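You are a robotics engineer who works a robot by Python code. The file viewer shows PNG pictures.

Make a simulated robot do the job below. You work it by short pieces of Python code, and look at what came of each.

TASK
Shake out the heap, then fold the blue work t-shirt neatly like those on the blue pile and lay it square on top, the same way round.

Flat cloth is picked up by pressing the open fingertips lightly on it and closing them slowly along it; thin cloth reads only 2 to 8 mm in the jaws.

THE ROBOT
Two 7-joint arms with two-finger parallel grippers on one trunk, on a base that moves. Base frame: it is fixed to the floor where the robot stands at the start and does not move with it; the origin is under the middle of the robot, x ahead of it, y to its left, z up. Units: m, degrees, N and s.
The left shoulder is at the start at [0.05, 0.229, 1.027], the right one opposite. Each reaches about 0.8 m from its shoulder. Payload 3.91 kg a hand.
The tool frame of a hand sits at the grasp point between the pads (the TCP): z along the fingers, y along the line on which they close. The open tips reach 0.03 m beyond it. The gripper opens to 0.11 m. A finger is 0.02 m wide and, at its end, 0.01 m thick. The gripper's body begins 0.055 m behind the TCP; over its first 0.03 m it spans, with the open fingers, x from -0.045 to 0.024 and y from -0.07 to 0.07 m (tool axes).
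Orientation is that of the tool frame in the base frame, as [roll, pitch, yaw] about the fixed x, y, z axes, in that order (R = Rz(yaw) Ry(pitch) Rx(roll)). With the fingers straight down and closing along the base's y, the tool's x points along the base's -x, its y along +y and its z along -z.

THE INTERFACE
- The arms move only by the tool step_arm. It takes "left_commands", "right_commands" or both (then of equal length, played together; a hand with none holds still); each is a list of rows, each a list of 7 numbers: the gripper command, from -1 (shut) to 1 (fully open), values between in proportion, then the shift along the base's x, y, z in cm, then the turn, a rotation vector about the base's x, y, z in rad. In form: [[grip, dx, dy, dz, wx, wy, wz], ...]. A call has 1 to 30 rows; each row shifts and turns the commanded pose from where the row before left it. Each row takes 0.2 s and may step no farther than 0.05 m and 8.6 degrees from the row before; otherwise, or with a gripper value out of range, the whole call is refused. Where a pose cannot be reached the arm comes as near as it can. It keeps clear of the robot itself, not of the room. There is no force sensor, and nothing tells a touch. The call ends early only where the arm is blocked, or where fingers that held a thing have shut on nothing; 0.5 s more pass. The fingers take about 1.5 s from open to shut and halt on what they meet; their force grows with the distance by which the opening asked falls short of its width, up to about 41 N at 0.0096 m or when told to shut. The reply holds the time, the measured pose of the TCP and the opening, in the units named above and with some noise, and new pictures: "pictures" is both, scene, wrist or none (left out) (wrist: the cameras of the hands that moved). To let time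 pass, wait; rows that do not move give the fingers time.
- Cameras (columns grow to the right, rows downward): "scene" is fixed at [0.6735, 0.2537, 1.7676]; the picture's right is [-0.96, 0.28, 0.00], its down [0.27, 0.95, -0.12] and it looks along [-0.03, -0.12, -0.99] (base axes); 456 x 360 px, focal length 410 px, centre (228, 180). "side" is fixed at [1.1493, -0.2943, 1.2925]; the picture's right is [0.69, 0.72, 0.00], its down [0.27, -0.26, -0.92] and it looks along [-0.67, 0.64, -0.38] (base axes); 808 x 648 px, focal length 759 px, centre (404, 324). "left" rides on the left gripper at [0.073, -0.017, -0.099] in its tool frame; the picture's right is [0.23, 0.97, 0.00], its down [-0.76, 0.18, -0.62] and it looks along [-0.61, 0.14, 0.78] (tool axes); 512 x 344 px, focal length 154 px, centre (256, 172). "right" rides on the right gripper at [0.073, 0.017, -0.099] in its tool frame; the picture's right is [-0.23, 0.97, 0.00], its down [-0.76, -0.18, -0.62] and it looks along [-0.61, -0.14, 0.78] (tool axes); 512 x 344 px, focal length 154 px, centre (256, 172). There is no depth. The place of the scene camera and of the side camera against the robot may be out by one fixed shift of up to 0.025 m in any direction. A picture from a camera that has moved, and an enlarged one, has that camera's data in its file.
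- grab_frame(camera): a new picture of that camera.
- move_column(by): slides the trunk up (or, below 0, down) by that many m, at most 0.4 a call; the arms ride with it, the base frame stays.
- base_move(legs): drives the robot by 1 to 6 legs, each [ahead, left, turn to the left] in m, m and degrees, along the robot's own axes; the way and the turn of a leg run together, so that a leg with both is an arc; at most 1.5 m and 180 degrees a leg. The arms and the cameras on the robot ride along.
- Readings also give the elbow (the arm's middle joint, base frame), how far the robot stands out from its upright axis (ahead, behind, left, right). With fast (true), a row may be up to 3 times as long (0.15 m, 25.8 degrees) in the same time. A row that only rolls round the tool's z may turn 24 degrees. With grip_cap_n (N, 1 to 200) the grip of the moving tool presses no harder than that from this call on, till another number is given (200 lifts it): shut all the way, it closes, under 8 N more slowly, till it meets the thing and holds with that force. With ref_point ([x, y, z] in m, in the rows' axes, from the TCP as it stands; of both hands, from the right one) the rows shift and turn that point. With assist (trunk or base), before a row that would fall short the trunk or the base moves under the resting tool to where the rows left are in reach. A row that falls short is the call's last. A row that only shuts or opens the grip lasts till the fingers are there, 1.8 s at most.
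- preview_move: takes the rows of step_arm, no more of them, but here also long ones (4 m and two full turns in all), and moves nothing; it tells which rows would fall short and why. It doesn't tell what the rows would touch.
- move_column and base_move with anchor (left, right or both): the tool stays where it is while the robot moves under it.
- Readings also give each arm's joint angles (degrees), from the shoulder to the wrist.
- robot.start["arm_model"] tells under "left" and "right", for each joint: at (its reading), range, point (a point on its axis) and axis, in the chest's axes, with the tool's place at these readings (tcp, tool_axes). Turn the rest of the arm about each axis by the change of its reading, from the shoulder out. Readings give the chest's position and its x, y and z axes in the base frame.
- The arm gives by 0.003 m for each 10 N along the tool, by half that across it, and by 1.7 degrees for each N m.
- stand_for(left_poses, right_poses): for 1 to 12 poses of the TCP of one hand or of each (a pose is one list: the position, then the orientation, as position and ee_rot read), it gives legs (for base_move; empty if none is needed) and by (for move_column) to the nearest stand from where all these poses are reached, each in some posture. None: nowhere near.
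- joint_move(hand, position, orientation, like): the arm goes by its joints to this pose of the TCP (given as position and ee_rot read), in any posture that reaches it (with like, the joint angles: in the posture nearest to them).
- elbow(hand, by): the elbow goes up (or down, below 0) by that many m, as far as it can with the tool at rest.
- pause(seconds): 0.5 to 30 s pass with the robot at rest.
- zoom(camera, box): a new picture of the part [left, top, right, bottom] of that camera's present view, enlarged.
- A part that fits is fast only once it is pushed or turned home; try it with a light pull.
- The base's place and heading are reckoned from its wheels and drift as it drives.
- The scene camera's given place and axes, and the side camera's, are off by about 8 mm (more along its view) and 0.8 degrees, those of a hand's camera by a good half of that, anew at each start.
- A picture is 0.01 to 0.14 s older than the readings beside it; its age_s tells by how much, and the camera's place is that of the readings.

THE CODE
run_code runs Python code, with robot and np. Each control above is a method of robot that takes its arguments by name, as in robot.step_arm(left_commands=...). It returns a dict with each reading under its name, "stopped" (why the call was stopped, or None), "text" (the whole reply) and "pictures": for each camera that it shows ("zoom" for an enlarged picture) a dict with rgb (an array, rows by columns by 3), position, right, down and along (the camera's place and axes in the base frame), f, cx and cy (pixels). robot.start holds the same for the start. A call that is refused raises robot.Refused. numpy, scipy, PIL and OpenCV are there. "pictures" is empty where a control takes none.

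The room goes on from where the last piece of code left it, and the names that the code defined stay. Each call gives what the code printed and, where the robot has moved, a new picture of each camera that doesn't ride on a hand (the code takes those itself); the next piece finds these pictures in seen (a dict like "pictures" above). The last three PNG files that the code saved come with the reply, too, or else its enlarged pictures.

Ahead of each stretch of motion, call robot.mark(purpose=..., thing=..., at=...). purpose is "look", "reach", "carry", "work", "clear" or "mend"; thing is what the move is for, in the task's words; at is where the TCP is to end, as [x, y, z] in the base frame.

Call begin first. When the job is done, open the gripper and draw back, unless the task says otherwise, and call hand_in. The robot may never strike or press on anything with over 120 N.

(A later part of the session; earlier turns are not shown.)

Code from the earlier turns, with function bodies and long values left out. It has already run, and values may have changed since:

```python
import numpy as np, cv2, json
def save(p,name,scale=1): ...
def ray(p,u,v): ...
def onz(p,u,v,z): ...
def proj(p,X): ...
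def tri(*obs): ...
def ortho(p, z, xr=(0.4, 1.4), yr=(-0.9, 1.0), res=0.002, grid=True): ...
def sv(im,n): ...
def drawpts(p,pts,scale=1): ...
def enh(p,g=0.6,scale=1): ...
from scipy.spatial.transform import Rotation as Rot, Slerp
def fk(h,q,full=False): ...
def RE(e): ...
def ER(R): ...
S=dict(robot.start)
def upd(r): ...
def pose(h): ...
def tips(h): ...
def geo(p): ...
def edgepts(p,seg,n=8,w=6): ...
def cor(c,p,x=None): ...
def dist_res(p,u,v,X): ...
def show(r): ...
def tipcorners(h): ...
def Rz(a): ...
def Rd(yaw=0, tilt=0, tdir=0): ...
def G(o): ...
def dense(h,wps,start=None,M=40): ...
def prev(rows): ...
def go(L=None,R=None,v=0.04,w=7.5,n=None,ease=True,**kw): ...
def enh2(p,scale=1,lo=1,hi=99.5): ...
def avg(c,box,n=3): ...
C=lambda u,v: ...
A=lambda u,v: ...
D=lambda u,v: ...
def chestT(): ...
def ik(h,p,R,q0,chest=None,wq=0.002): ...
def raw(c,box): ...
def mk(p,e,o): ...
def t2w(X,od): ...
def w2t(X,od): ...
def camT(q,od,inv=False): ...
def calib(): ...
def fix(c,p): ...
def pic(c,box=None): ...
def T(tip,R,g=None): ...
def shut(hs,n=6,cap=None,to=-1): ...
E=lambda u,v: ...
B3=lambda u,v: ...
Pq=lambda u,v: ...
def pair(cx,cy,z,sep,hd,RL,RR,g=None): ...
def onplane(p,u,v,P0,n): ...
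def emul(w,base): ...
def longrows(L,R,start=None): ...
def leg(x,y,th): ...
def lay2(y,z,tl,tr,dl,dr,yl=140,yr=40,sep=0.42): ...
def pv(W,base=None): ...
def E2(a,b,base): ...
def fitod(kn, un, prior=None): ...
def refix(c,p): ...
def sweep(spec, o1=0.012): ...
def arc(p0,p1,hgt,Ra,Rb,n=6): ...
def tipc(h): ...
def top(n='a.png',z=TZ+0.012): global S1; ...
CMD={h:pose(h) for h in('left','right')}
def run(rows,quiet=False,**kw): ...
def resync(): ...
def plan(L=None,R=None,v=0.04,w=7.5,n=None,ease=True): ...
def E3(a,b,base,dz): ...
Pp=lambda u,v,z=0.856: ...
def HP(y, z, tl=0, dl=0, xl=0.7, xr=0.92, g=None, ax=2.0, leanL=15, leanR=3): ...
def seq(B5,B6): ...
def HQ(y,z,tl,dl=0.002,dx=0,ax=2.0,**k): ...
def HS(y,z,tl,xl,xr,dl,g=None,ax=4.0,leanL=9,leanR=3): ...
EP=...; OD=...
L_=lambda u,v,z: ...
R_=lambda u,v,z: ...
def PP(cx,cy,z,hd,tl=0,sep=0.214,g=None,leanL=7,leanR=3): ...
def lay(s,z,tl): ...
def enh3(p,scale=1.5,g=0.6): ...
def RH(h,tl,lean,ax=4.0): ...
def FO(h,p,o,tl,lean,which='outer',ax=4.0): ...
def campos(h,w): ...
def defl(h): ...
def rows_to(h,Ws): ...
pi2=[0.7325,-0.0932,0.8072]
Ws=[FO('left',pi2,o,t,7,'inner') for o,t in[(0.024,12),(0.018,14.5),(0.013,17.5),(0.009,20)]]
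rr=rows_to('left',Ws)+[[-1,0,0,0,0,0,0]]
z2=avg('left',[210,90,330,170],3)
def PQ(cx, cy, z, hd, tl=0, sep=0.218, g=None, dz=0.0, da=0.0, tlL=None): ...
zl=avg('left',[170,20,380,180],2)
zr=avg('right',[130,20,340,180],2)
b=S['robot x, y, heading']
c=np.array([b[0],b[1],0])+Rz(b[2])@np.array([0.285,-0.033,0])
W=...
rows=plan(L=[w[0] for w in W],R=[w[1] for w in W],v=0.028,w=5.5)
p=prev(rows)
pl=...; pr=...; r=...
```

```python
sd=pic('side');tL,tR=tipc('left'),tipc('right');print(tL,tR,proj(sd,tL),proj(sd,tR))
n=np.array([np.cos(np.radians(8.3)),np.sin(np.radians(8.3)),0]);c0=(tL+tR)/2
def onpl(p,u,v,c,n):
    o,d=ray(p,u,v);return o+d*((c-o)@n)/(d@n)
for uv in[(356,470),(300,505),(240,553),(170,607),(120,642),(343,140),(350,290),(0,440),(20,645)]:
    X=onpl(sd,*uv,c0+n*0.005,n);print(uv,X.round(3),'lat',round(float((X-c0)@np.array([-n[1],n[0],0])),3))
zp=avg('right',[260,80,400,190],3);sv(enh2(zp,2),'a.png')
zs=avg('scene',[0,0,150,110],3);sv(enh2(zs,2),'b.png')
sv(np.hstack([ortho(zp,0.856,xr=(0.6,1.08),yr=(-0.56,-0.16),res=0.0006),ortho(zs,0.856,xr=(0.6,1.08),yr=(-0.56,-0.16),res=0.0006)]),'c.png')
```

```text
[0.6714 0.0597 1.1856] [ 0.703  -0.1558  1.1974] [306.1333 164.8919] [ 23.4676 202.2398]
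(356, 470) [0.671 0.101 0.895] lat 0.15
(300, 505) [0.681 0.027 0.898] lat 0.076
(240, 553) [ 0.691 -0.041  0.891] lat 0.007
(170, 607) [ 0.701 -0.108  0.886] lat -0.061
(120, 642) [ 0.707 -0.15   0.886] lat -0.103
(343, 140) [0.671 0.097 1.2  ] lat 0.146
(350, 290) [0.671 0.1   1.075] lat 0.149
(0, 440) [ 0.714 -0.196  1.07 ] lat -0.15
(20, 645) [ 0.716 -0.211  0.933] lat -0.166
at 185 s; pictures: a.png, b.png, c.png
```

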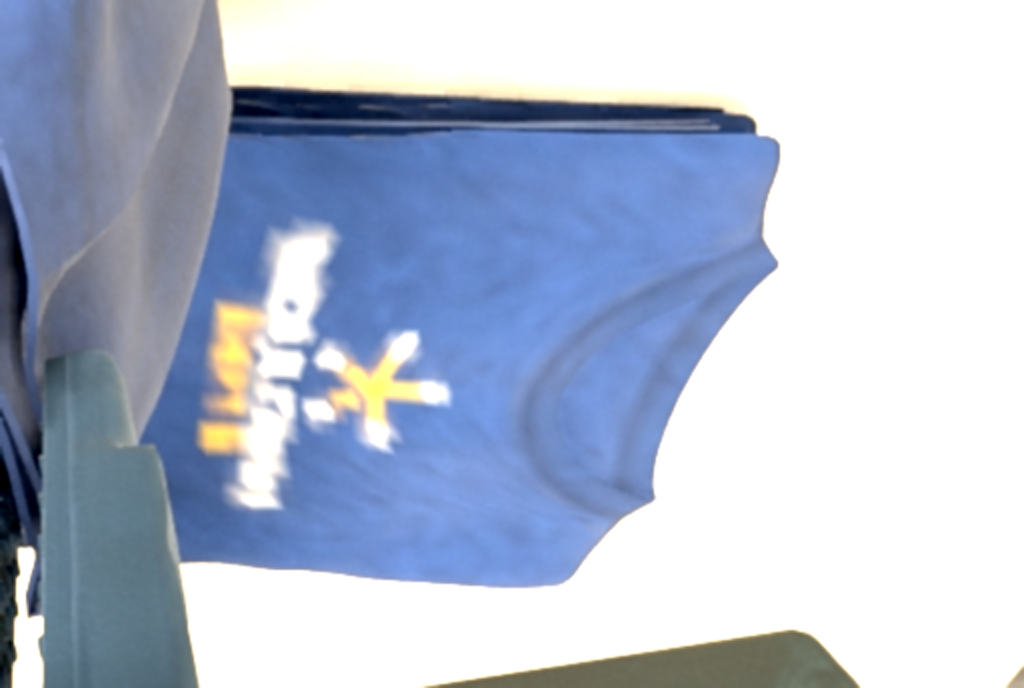

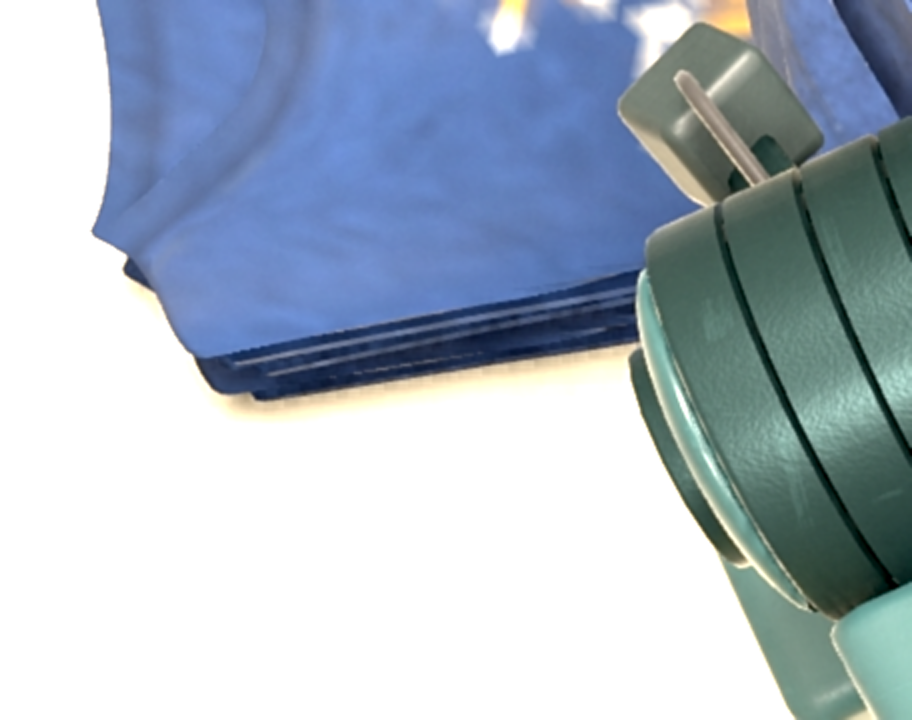

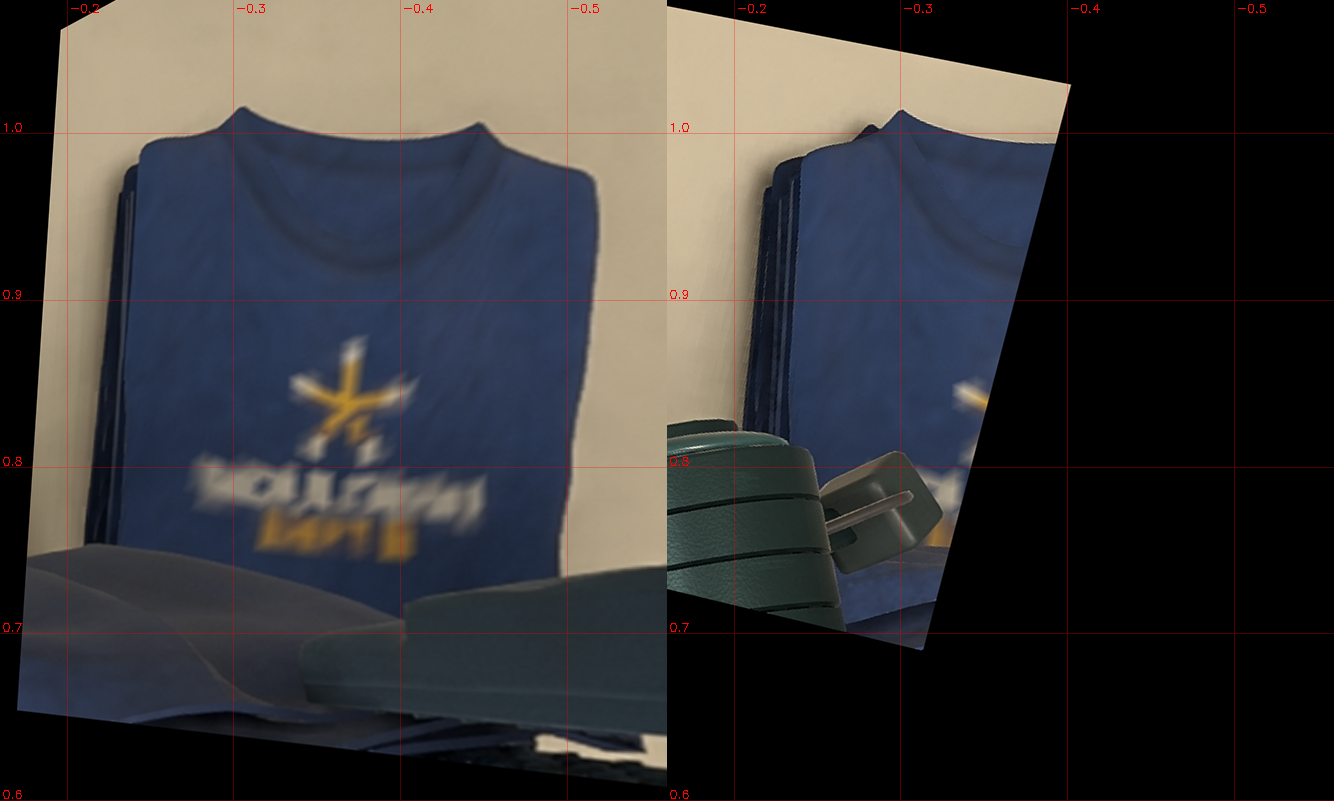

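```python
ps=robot.start['pictures']
print({k:(np.round(v['position'],3),np.round(v['along'],2)) for k,v in ps.items()})
sv(np.hstack([cv2.resize(np.asarray(ps[k]['rgb']).astype(np.uint8),None,fx=1.6,fy=1.6,interpolation=cv2.INTER_CUBIC) for k in('left','right')]),'a.png')
sv(cv2.resize(np.asarray(pr['rgb']).astype(np.uint8),None,fx=2.4,fy=2.4,interpolation=cv2.INTER_CUBIC),'b.png')
```

```text
{'scene': (array([0.674, 0.254, 1.768]), array([-0.03, -0.12, -0.99])), 'right': (array([0.282, 0.008, 1.203]), array([ 0.61, -0.14, -0.78])), 'left': (array([0.279, 0.338, 1.219]), array([ 0.61,  0.14, -0.78])), 'side': (array([ 1.149, -0.294,  1.292]), array([-0.67,  0.64, -0.38]))}
at 185 s; pictures: a.png, b.png
```

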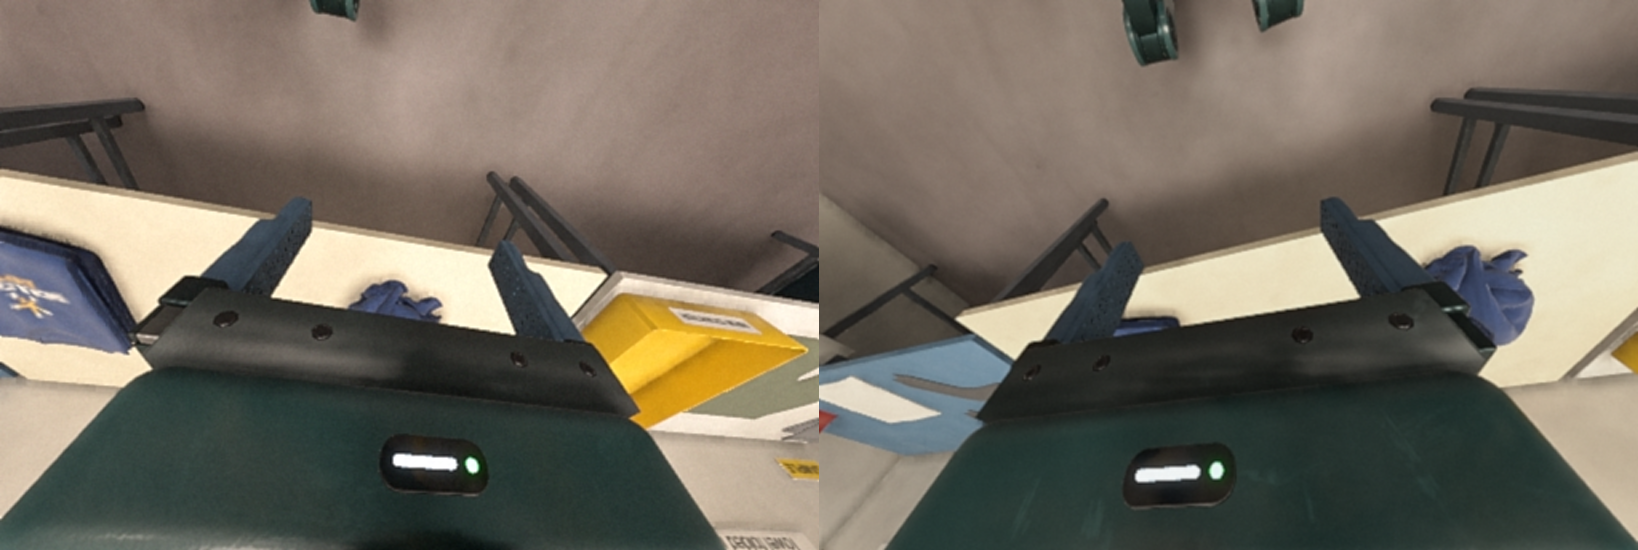

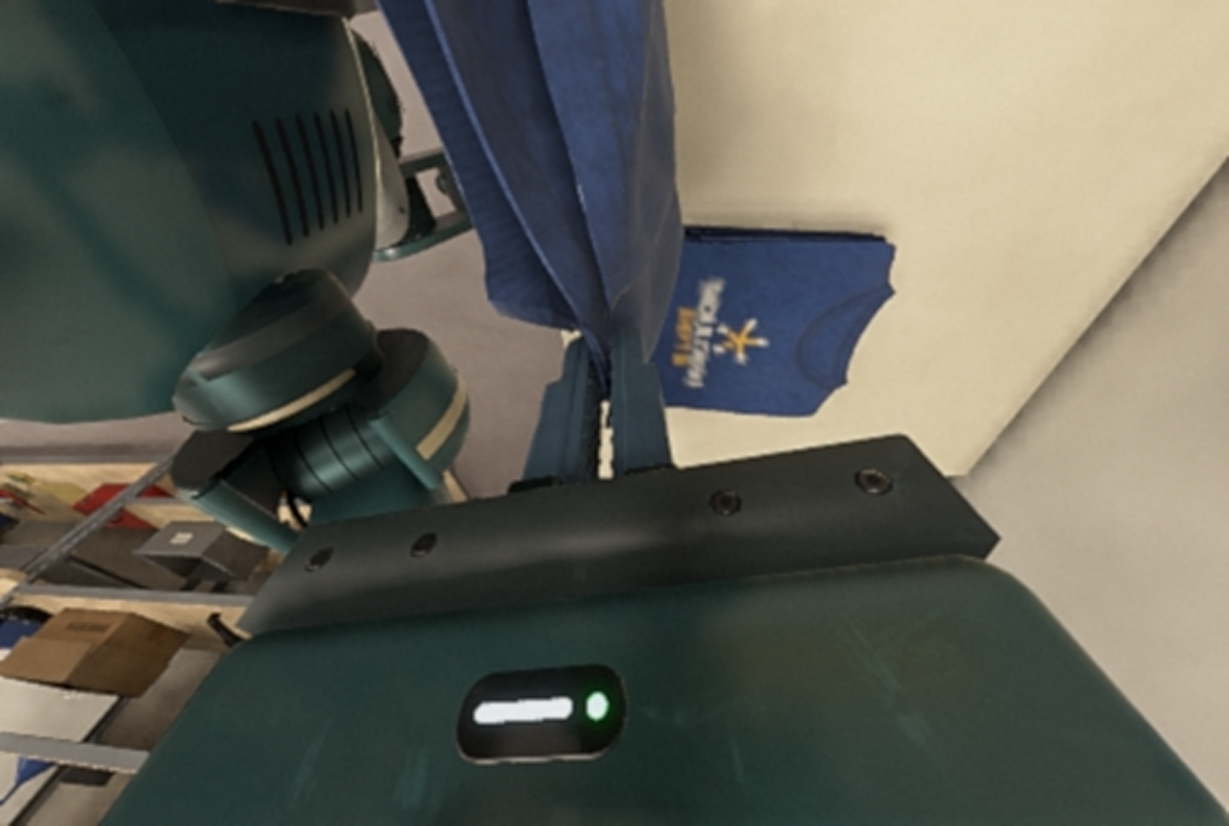

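```python
zp0=zp
lg=leg(0.412,-0.301,-4.5);print(lg)
robot.mark(purpose='carry',thing='folded blue work t-shirt',at=[0.70,-0.25,1.215])
r=upd(robot.base_move(legs=[lg]));show(r);resync();EP+=1;OD=np.vstack([OD,OD[-1]])
pl=pic('left');pr=pic('right')
sv(np.hstack([enh2(pl,1.6),enh2(pr,1.6)]),'a.png')
print(tipc('left'),tipc('right'))
```

```text
[0.0038, -0.2456, -12.8]
stopped: None | t 188.3
left [0.7045, -0.2399, 1.2151] [173.7, -6.8, -93.5] open 0.0074 q [119.4, 31.6, -70.7, 108.0, -46.2, 105.2, 1.6] elb [0.727, 0.055, 1.279]
right [0.6862, -0.4587, 1.2272] [-174.2, 3.1, 85.8] open 0.0065 q [148.6, 36.8, -104.3, 107.7, -35.2, 103.2, -21.3] elb [0.5642, -0.709, 1.358]
base [0.41, -0.296, -5.1] chest [0.41, -0.2939, 1.1386]
[ 0.701  -0.2432  1.1855] [ 0.6831 -0.4601  1.1974]
at 188 s; pictures: scene, side, a.png
```

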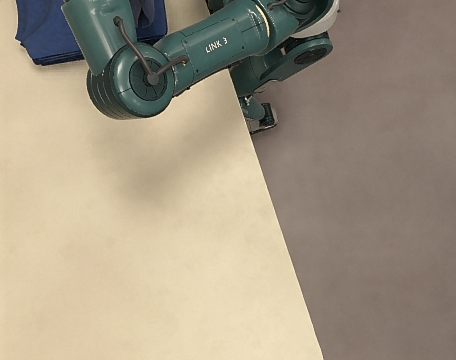

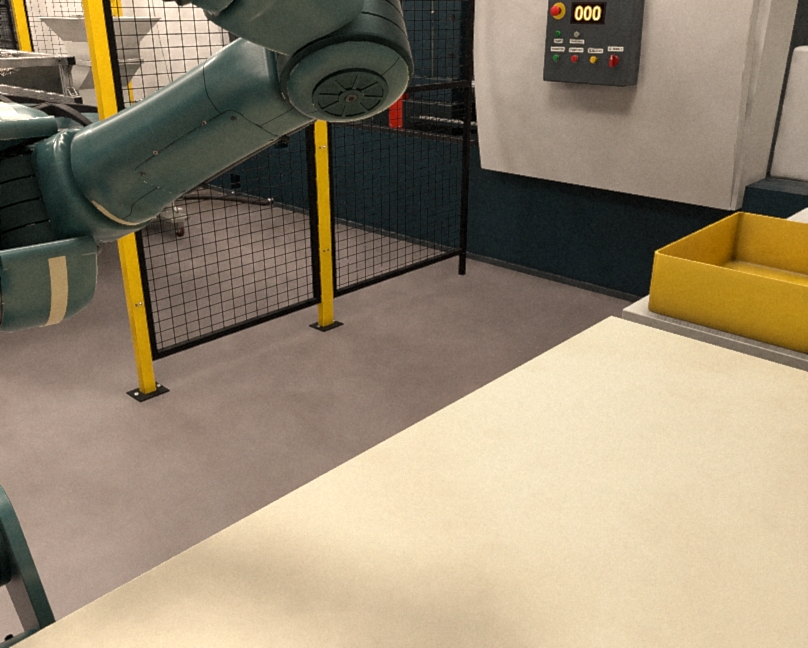

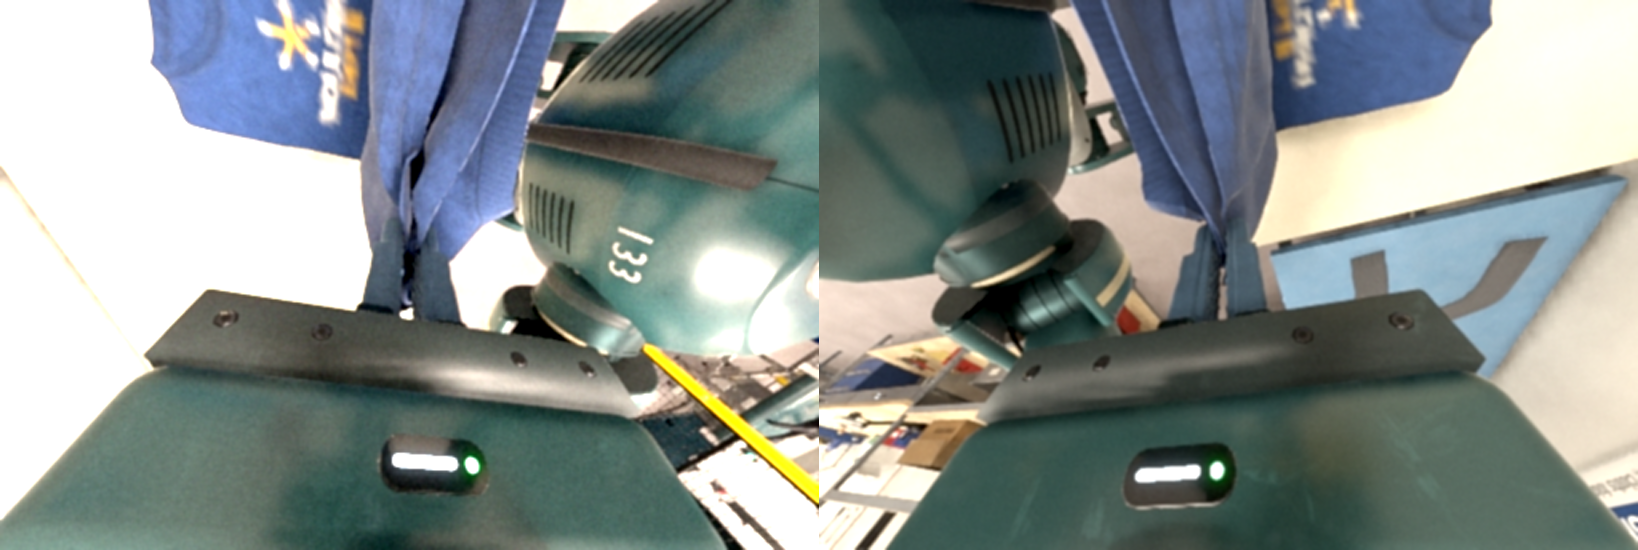

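```python
zl=avg('left',[80,0,260,120],3);zr=avg('right',[260,0,440,120],3)
sv(np.hstack([ortho(zl,0.858,xr=(0.64,1.06),yr=(-0.54,-0.18),res=0.0006),ortho(zr,0.854,xr=(0.64,1.06),yr=(-0.54,-0.18),res=0.0006)]),'c.png')
zs=avg('scene',[0,0,200,150],3);sv(enh2(zs,2.5),'b.png')
```

```text
at 189 s; pictures: c.png, b.png
```

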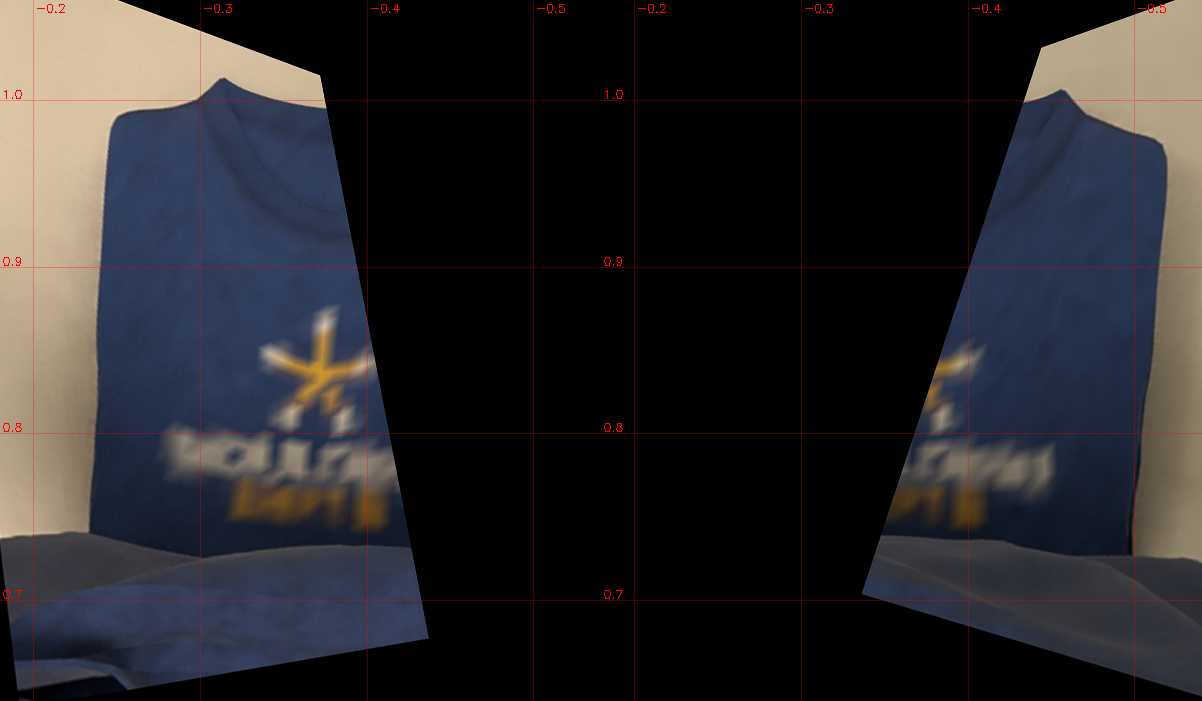

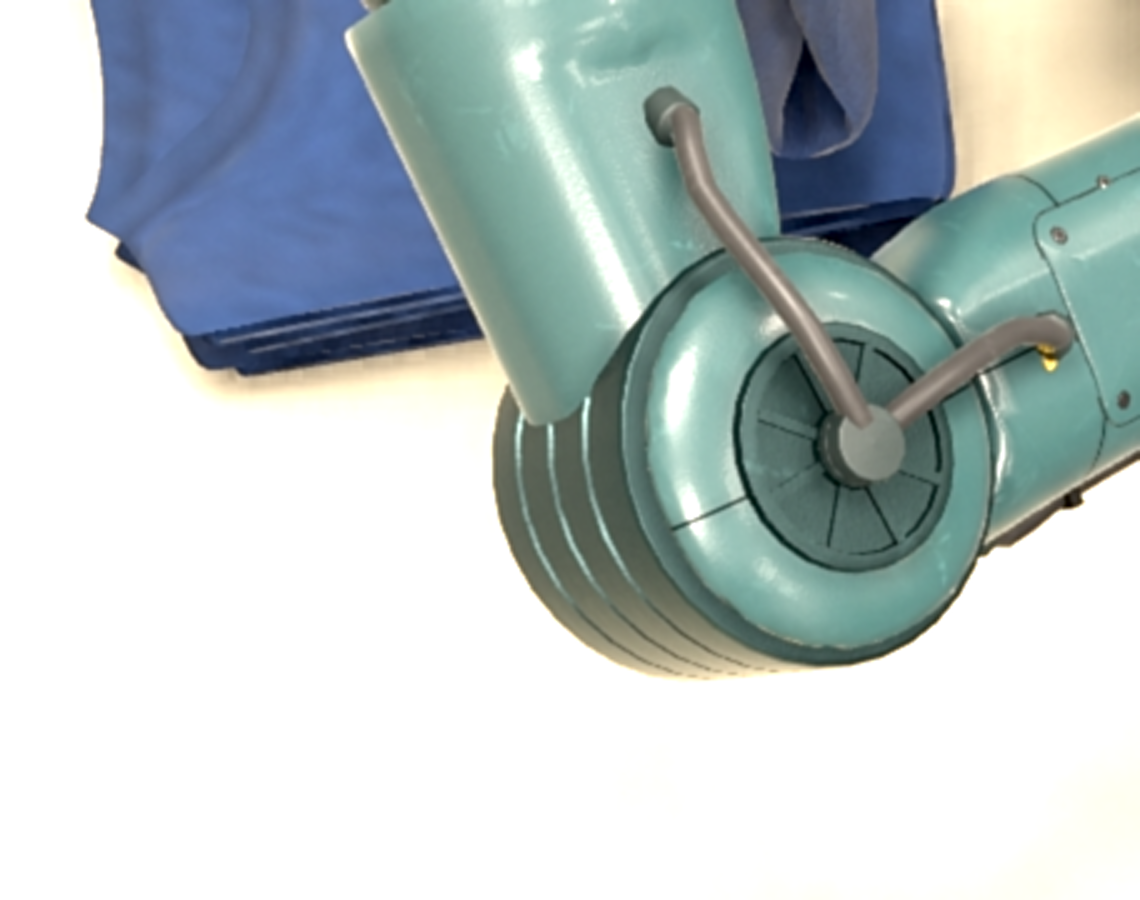

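```python
AX=-4.0
def LY(s,z,tl,dz,da,lat=0.0,g=None,hd=AX,sep=0.218):
    c=np.array([0.98,-0.377,0])+Rz(AX)@np.array([s-0.98,lat,0]);return PQ(c[0],c[1],z,hd,tl,dz=dz,da=da,g=g,sep=sep)
W=[LY(0.668,1.176,-5,-0.020,0),LY(0.660,1.150,-4,-0.022,0),LY(0.683,1.134,-5,-0.022,-0.001),LY(0.747,1.088,-8,-0.022,-0.003),LY(0.807,1.037,-12,-0.021,-0.005)]
W2=[LY(0.872,0.975,-17,-0.019,-0.009),LY(0.918,0.92,-21,-0.012,-0.016),LY(0.940,0.885,-24,-0.002,-0.021)]
rows=plan(L=[w[0] for w in W],R=[w[1] for w in W],v=0.016,w=5)
p=prev(rows);print(len(rows['left']));pv(W+W2)
if 'every row' in p['text']:
    robot.mark(purpose='carry',thing='folded blue work t-shirt onto the blue pile',at=[float(v) for v in W2[-1][0][0]])
    r=run(rows)
    pl=pic('left');pr=pic('right')
    sv(np.hstack([enh2(pl,1.6),enh2(pr,1.6)]),'a.png')
    zs=avg('scene',[0,0,200,150],3);sv(enh2(zs,2.5),'b.png')
    sv(np.hstack([ortho(pl,0.864,xr=(0.6,1.06),yr=(-0.56,-0.18),res=0.0006),ortho(pr,0.860,xr=(0.6,1.06),yr=(-0.56,-0.18),res=0.0006)]),'c.png')
```

```text
every row is in reach
17
every row is in reach
stopped: None | t 193.4
left [0.8194, -0.2539, 1.0595] [167.8, -6.9, -92.7] open 0.0074 q [100.1, 30.7, -83.8, 98.9, -65.7, 96.8, -16.9] elb [0.7629, 0.046, 1.189]
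right [0.8088, -0.4732, 1.0764] [-167.9, 2.8, 86.8] open 0.0065 q [126.1, 31.3, -115.4, 97.6, -52.1, 91.3, -34.7] elb [0.6528, -0.692, 1.2929]
base [0.4099, -0.2963, -5.1] chest [0.4097, -0.2944, 1.1389]
at 194 s; pictures: scene, side, a.png, b.png, c.png
```

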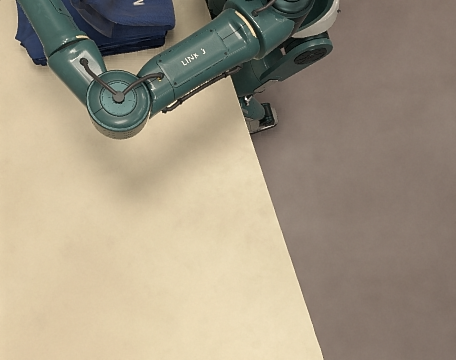

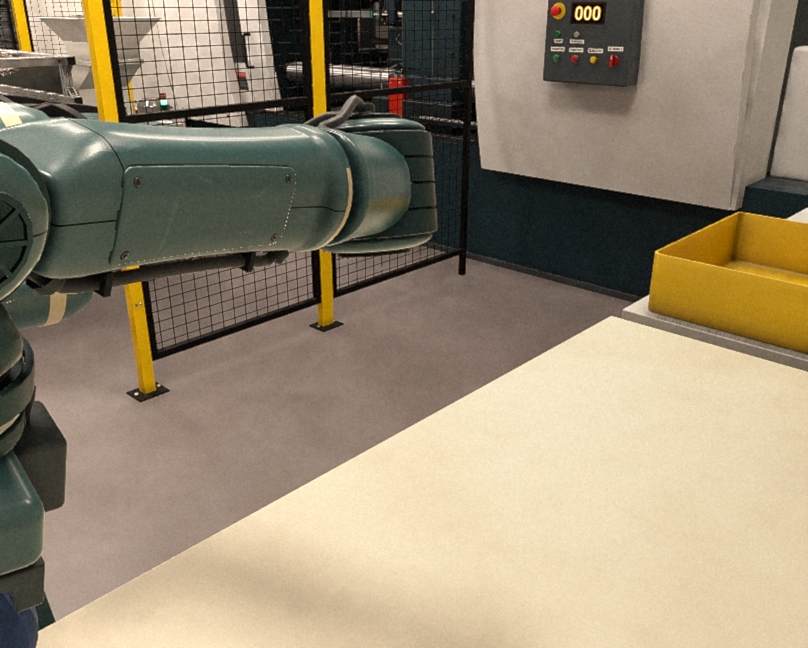

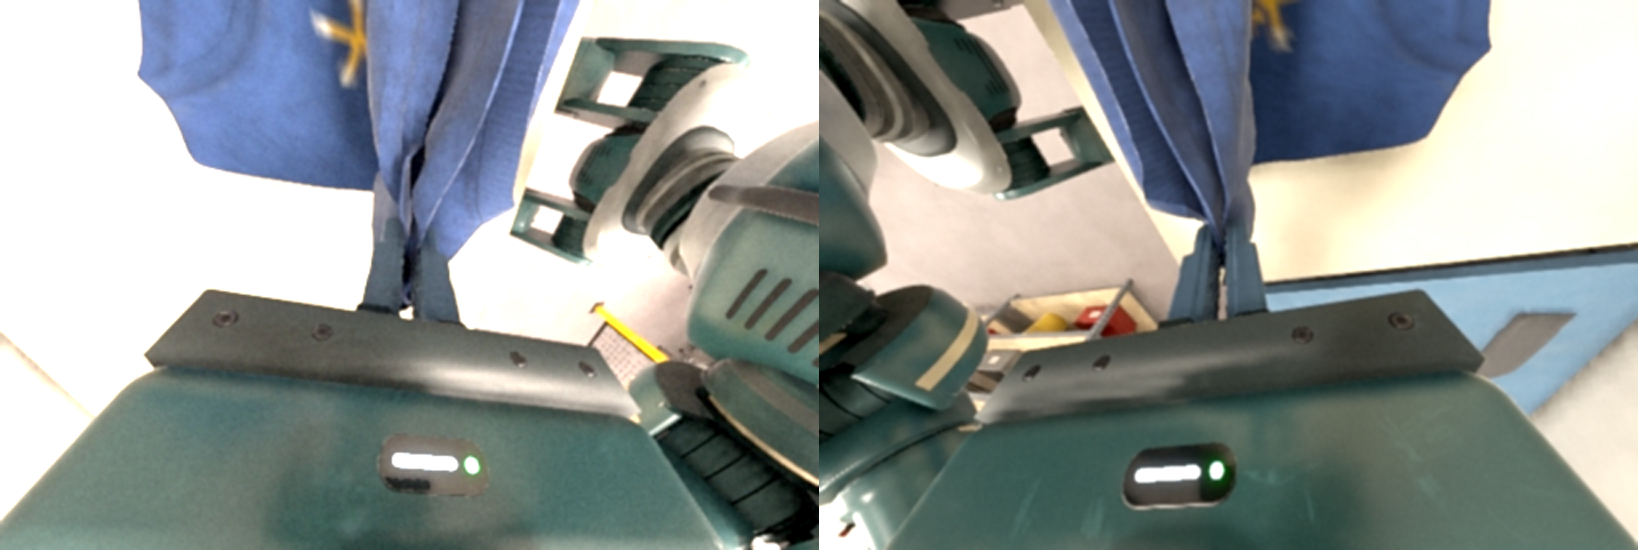

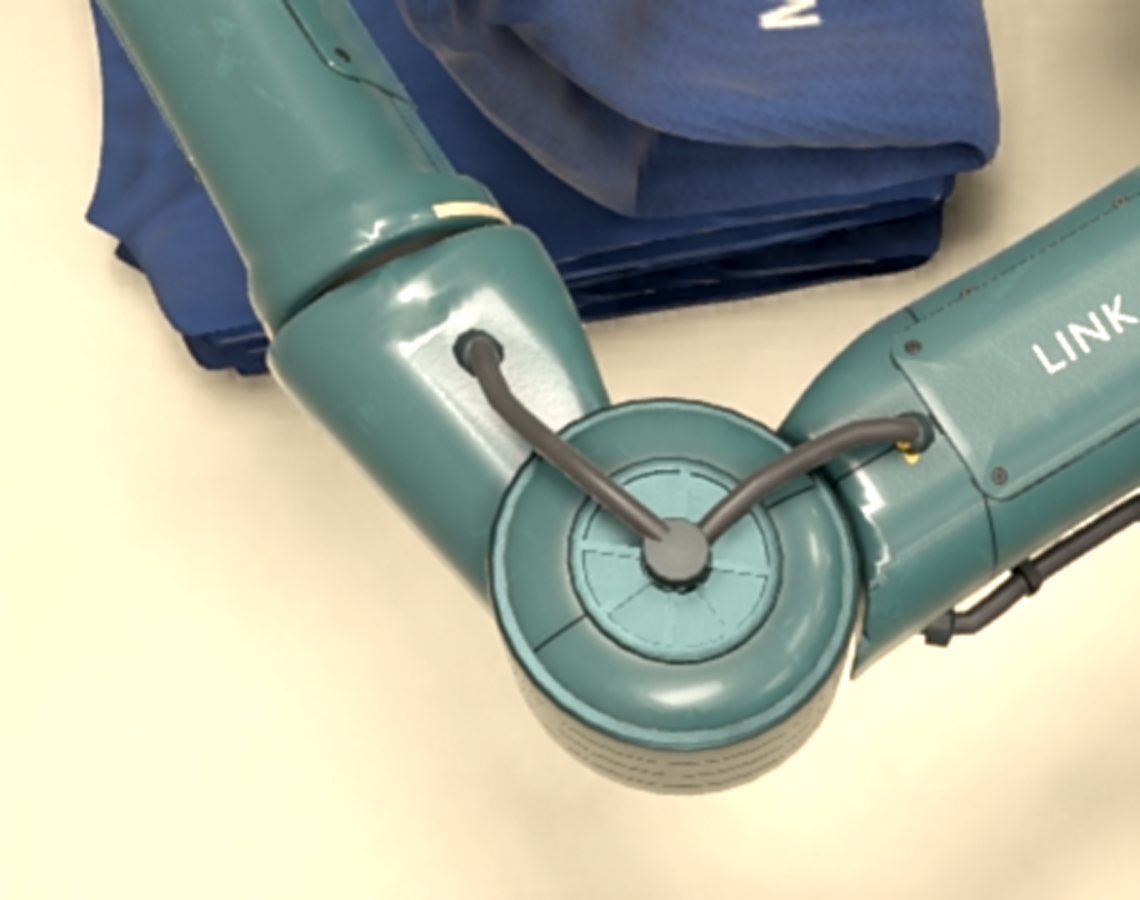

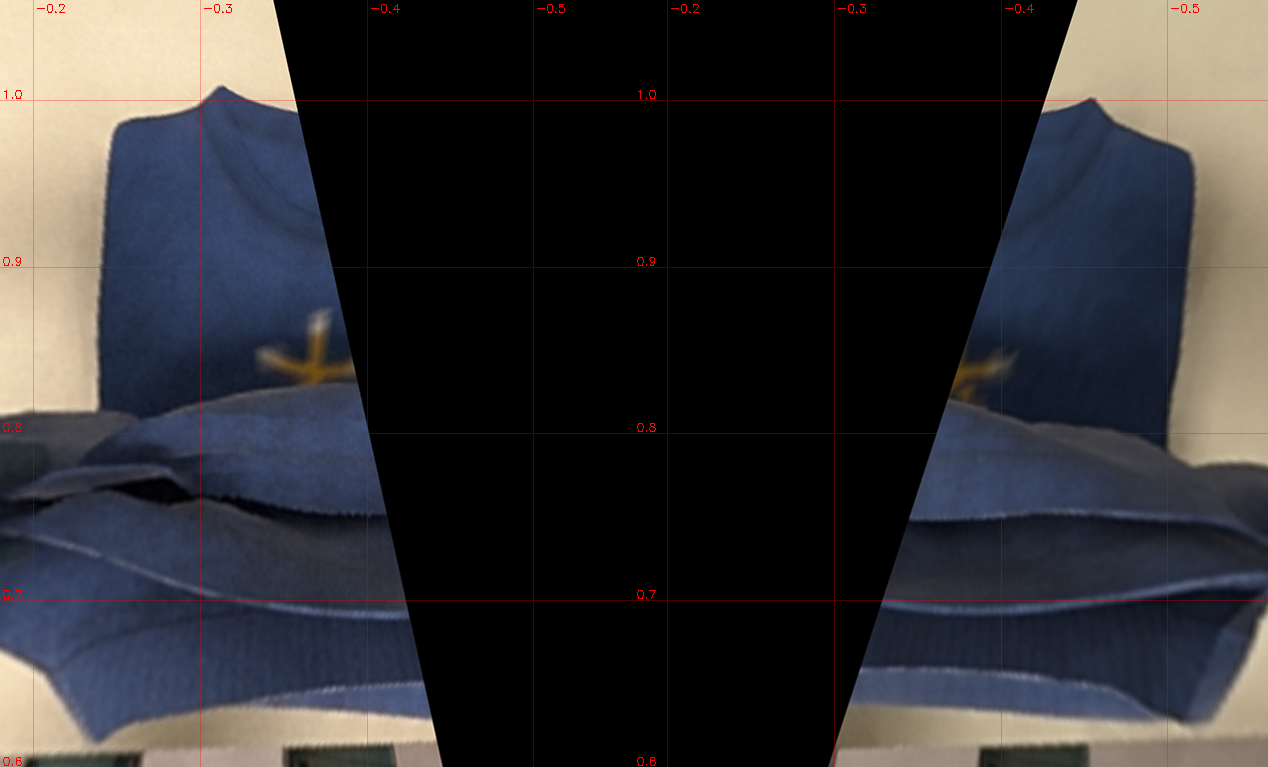

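```python
W2=[LY(0.875,0.978,-17,-0.019,-0.009),LY(0.922,0.925,-21,-0.012,-0.015),LY(0.938,0.898,-24,-0.004,-0.020)]
rows=plan(L=[w[0] for w in W2],R=[w[1] for w in W2],v=0.016,w=5)
p=prev(rows);print(len(rows['left']))
if 'every row' in p['text']:
    r=run(rows)
    pl=pic('left');pr=pic('right')
    sv(np.hstack([enh2(pl,1.6),enh2(pr,1.6)]),'a.png')
    zs=avg('scene',[0,0,200,150],3);sv(enh2(zs,2.5),'b.png')
    sv(np.hstack([ortho(pl,0.864,xr=(0.6,1.06),yr=(-0.56,-0.18),res=0.0006),ortho(pr,0.860,xr=(0.6,1.06),yr=(-0.56,-0.18),res=0.0006)]),'c.png')
```

```text
every row is in reach
15
stopped: None | t 197.1
left [0.9473, -0.2615, 0.9273] [156.3, -6.3, -90.9] open 0.0074 q [86.2, 11.3, -90.4, 48.6, -71.7, 100.4, -48.5] elb [0.7888, -0.0568, 1.118]
right [0.9528, -0.4826, 0.9281] [-156.2, 3.2, 87.2] open 0.0065 q [95.0, 5.2, -119.8, 35.2, -56.0, 100.9, -65.9] elb [0.7471, -0.5649, 1.156]
base [0.4099, -0.2963, -5.1] chest [0.4097, -0.2944, 1.1389]
at 197 s; pictures: scene, side, a.png, b.png, c.png
```

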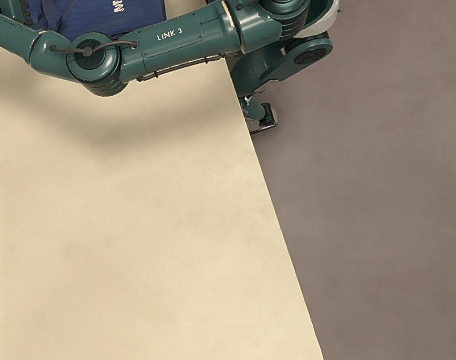

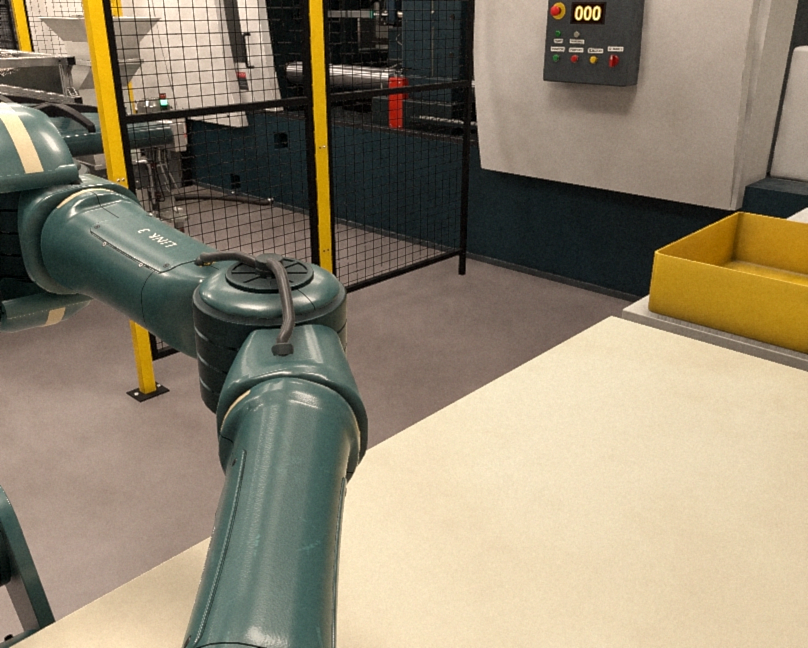

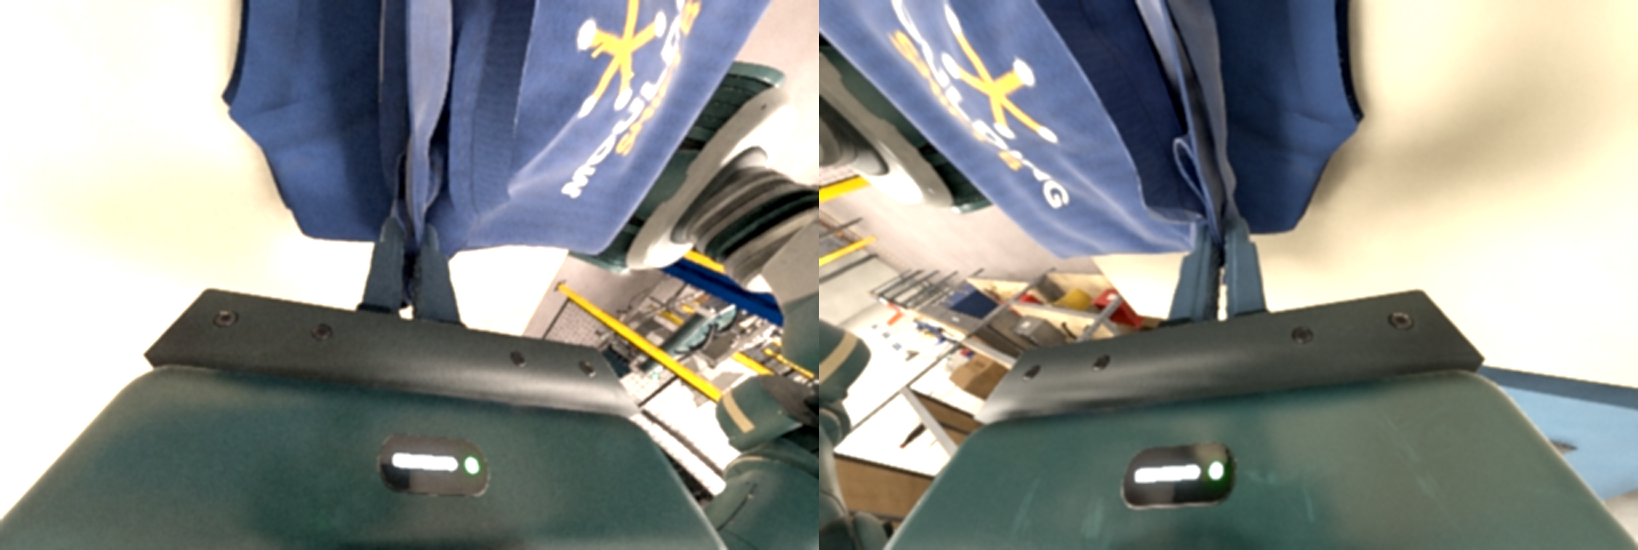

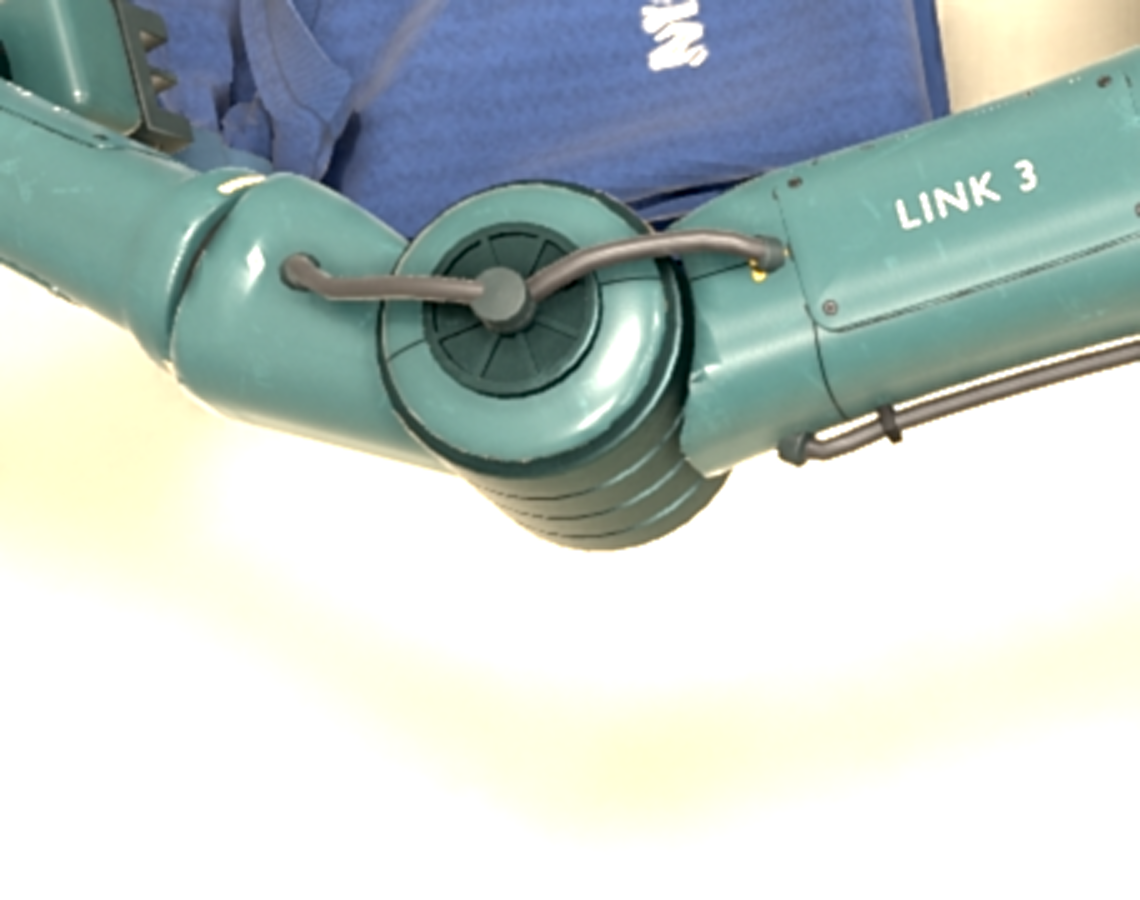

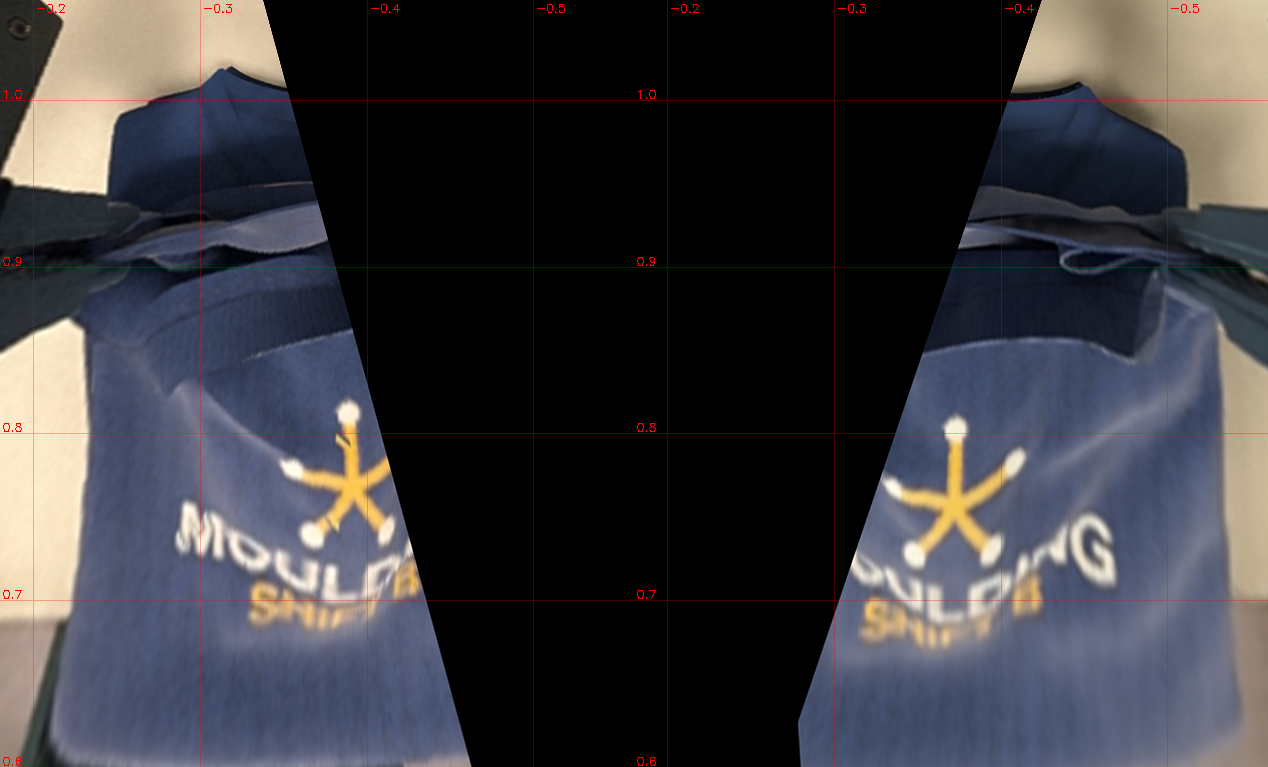

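```python
zl=avg('left',[250,0,512,176],3);zr=avg('right',[0,0,262,176],3)
sv(np.hstack([enh2(zl,1.6),enh2(zr,1.6)]),'a.png')
zs=avg('scene',[30,0,180,70],3);sv(enh2(zs,2.5),'b.png')
print(tips('left'),tips('right'))
```

```text
[array([ 0.9432, -0.2648,  0.8965]), array([ 0.9272, -0.2638,  0.9035])] [array([ 0.9331, -0.483 ,  0.904 ]), array([ 0.9482, -0.4841,  0.8974])]
at 197 s; pictures: a.png, b.png
```

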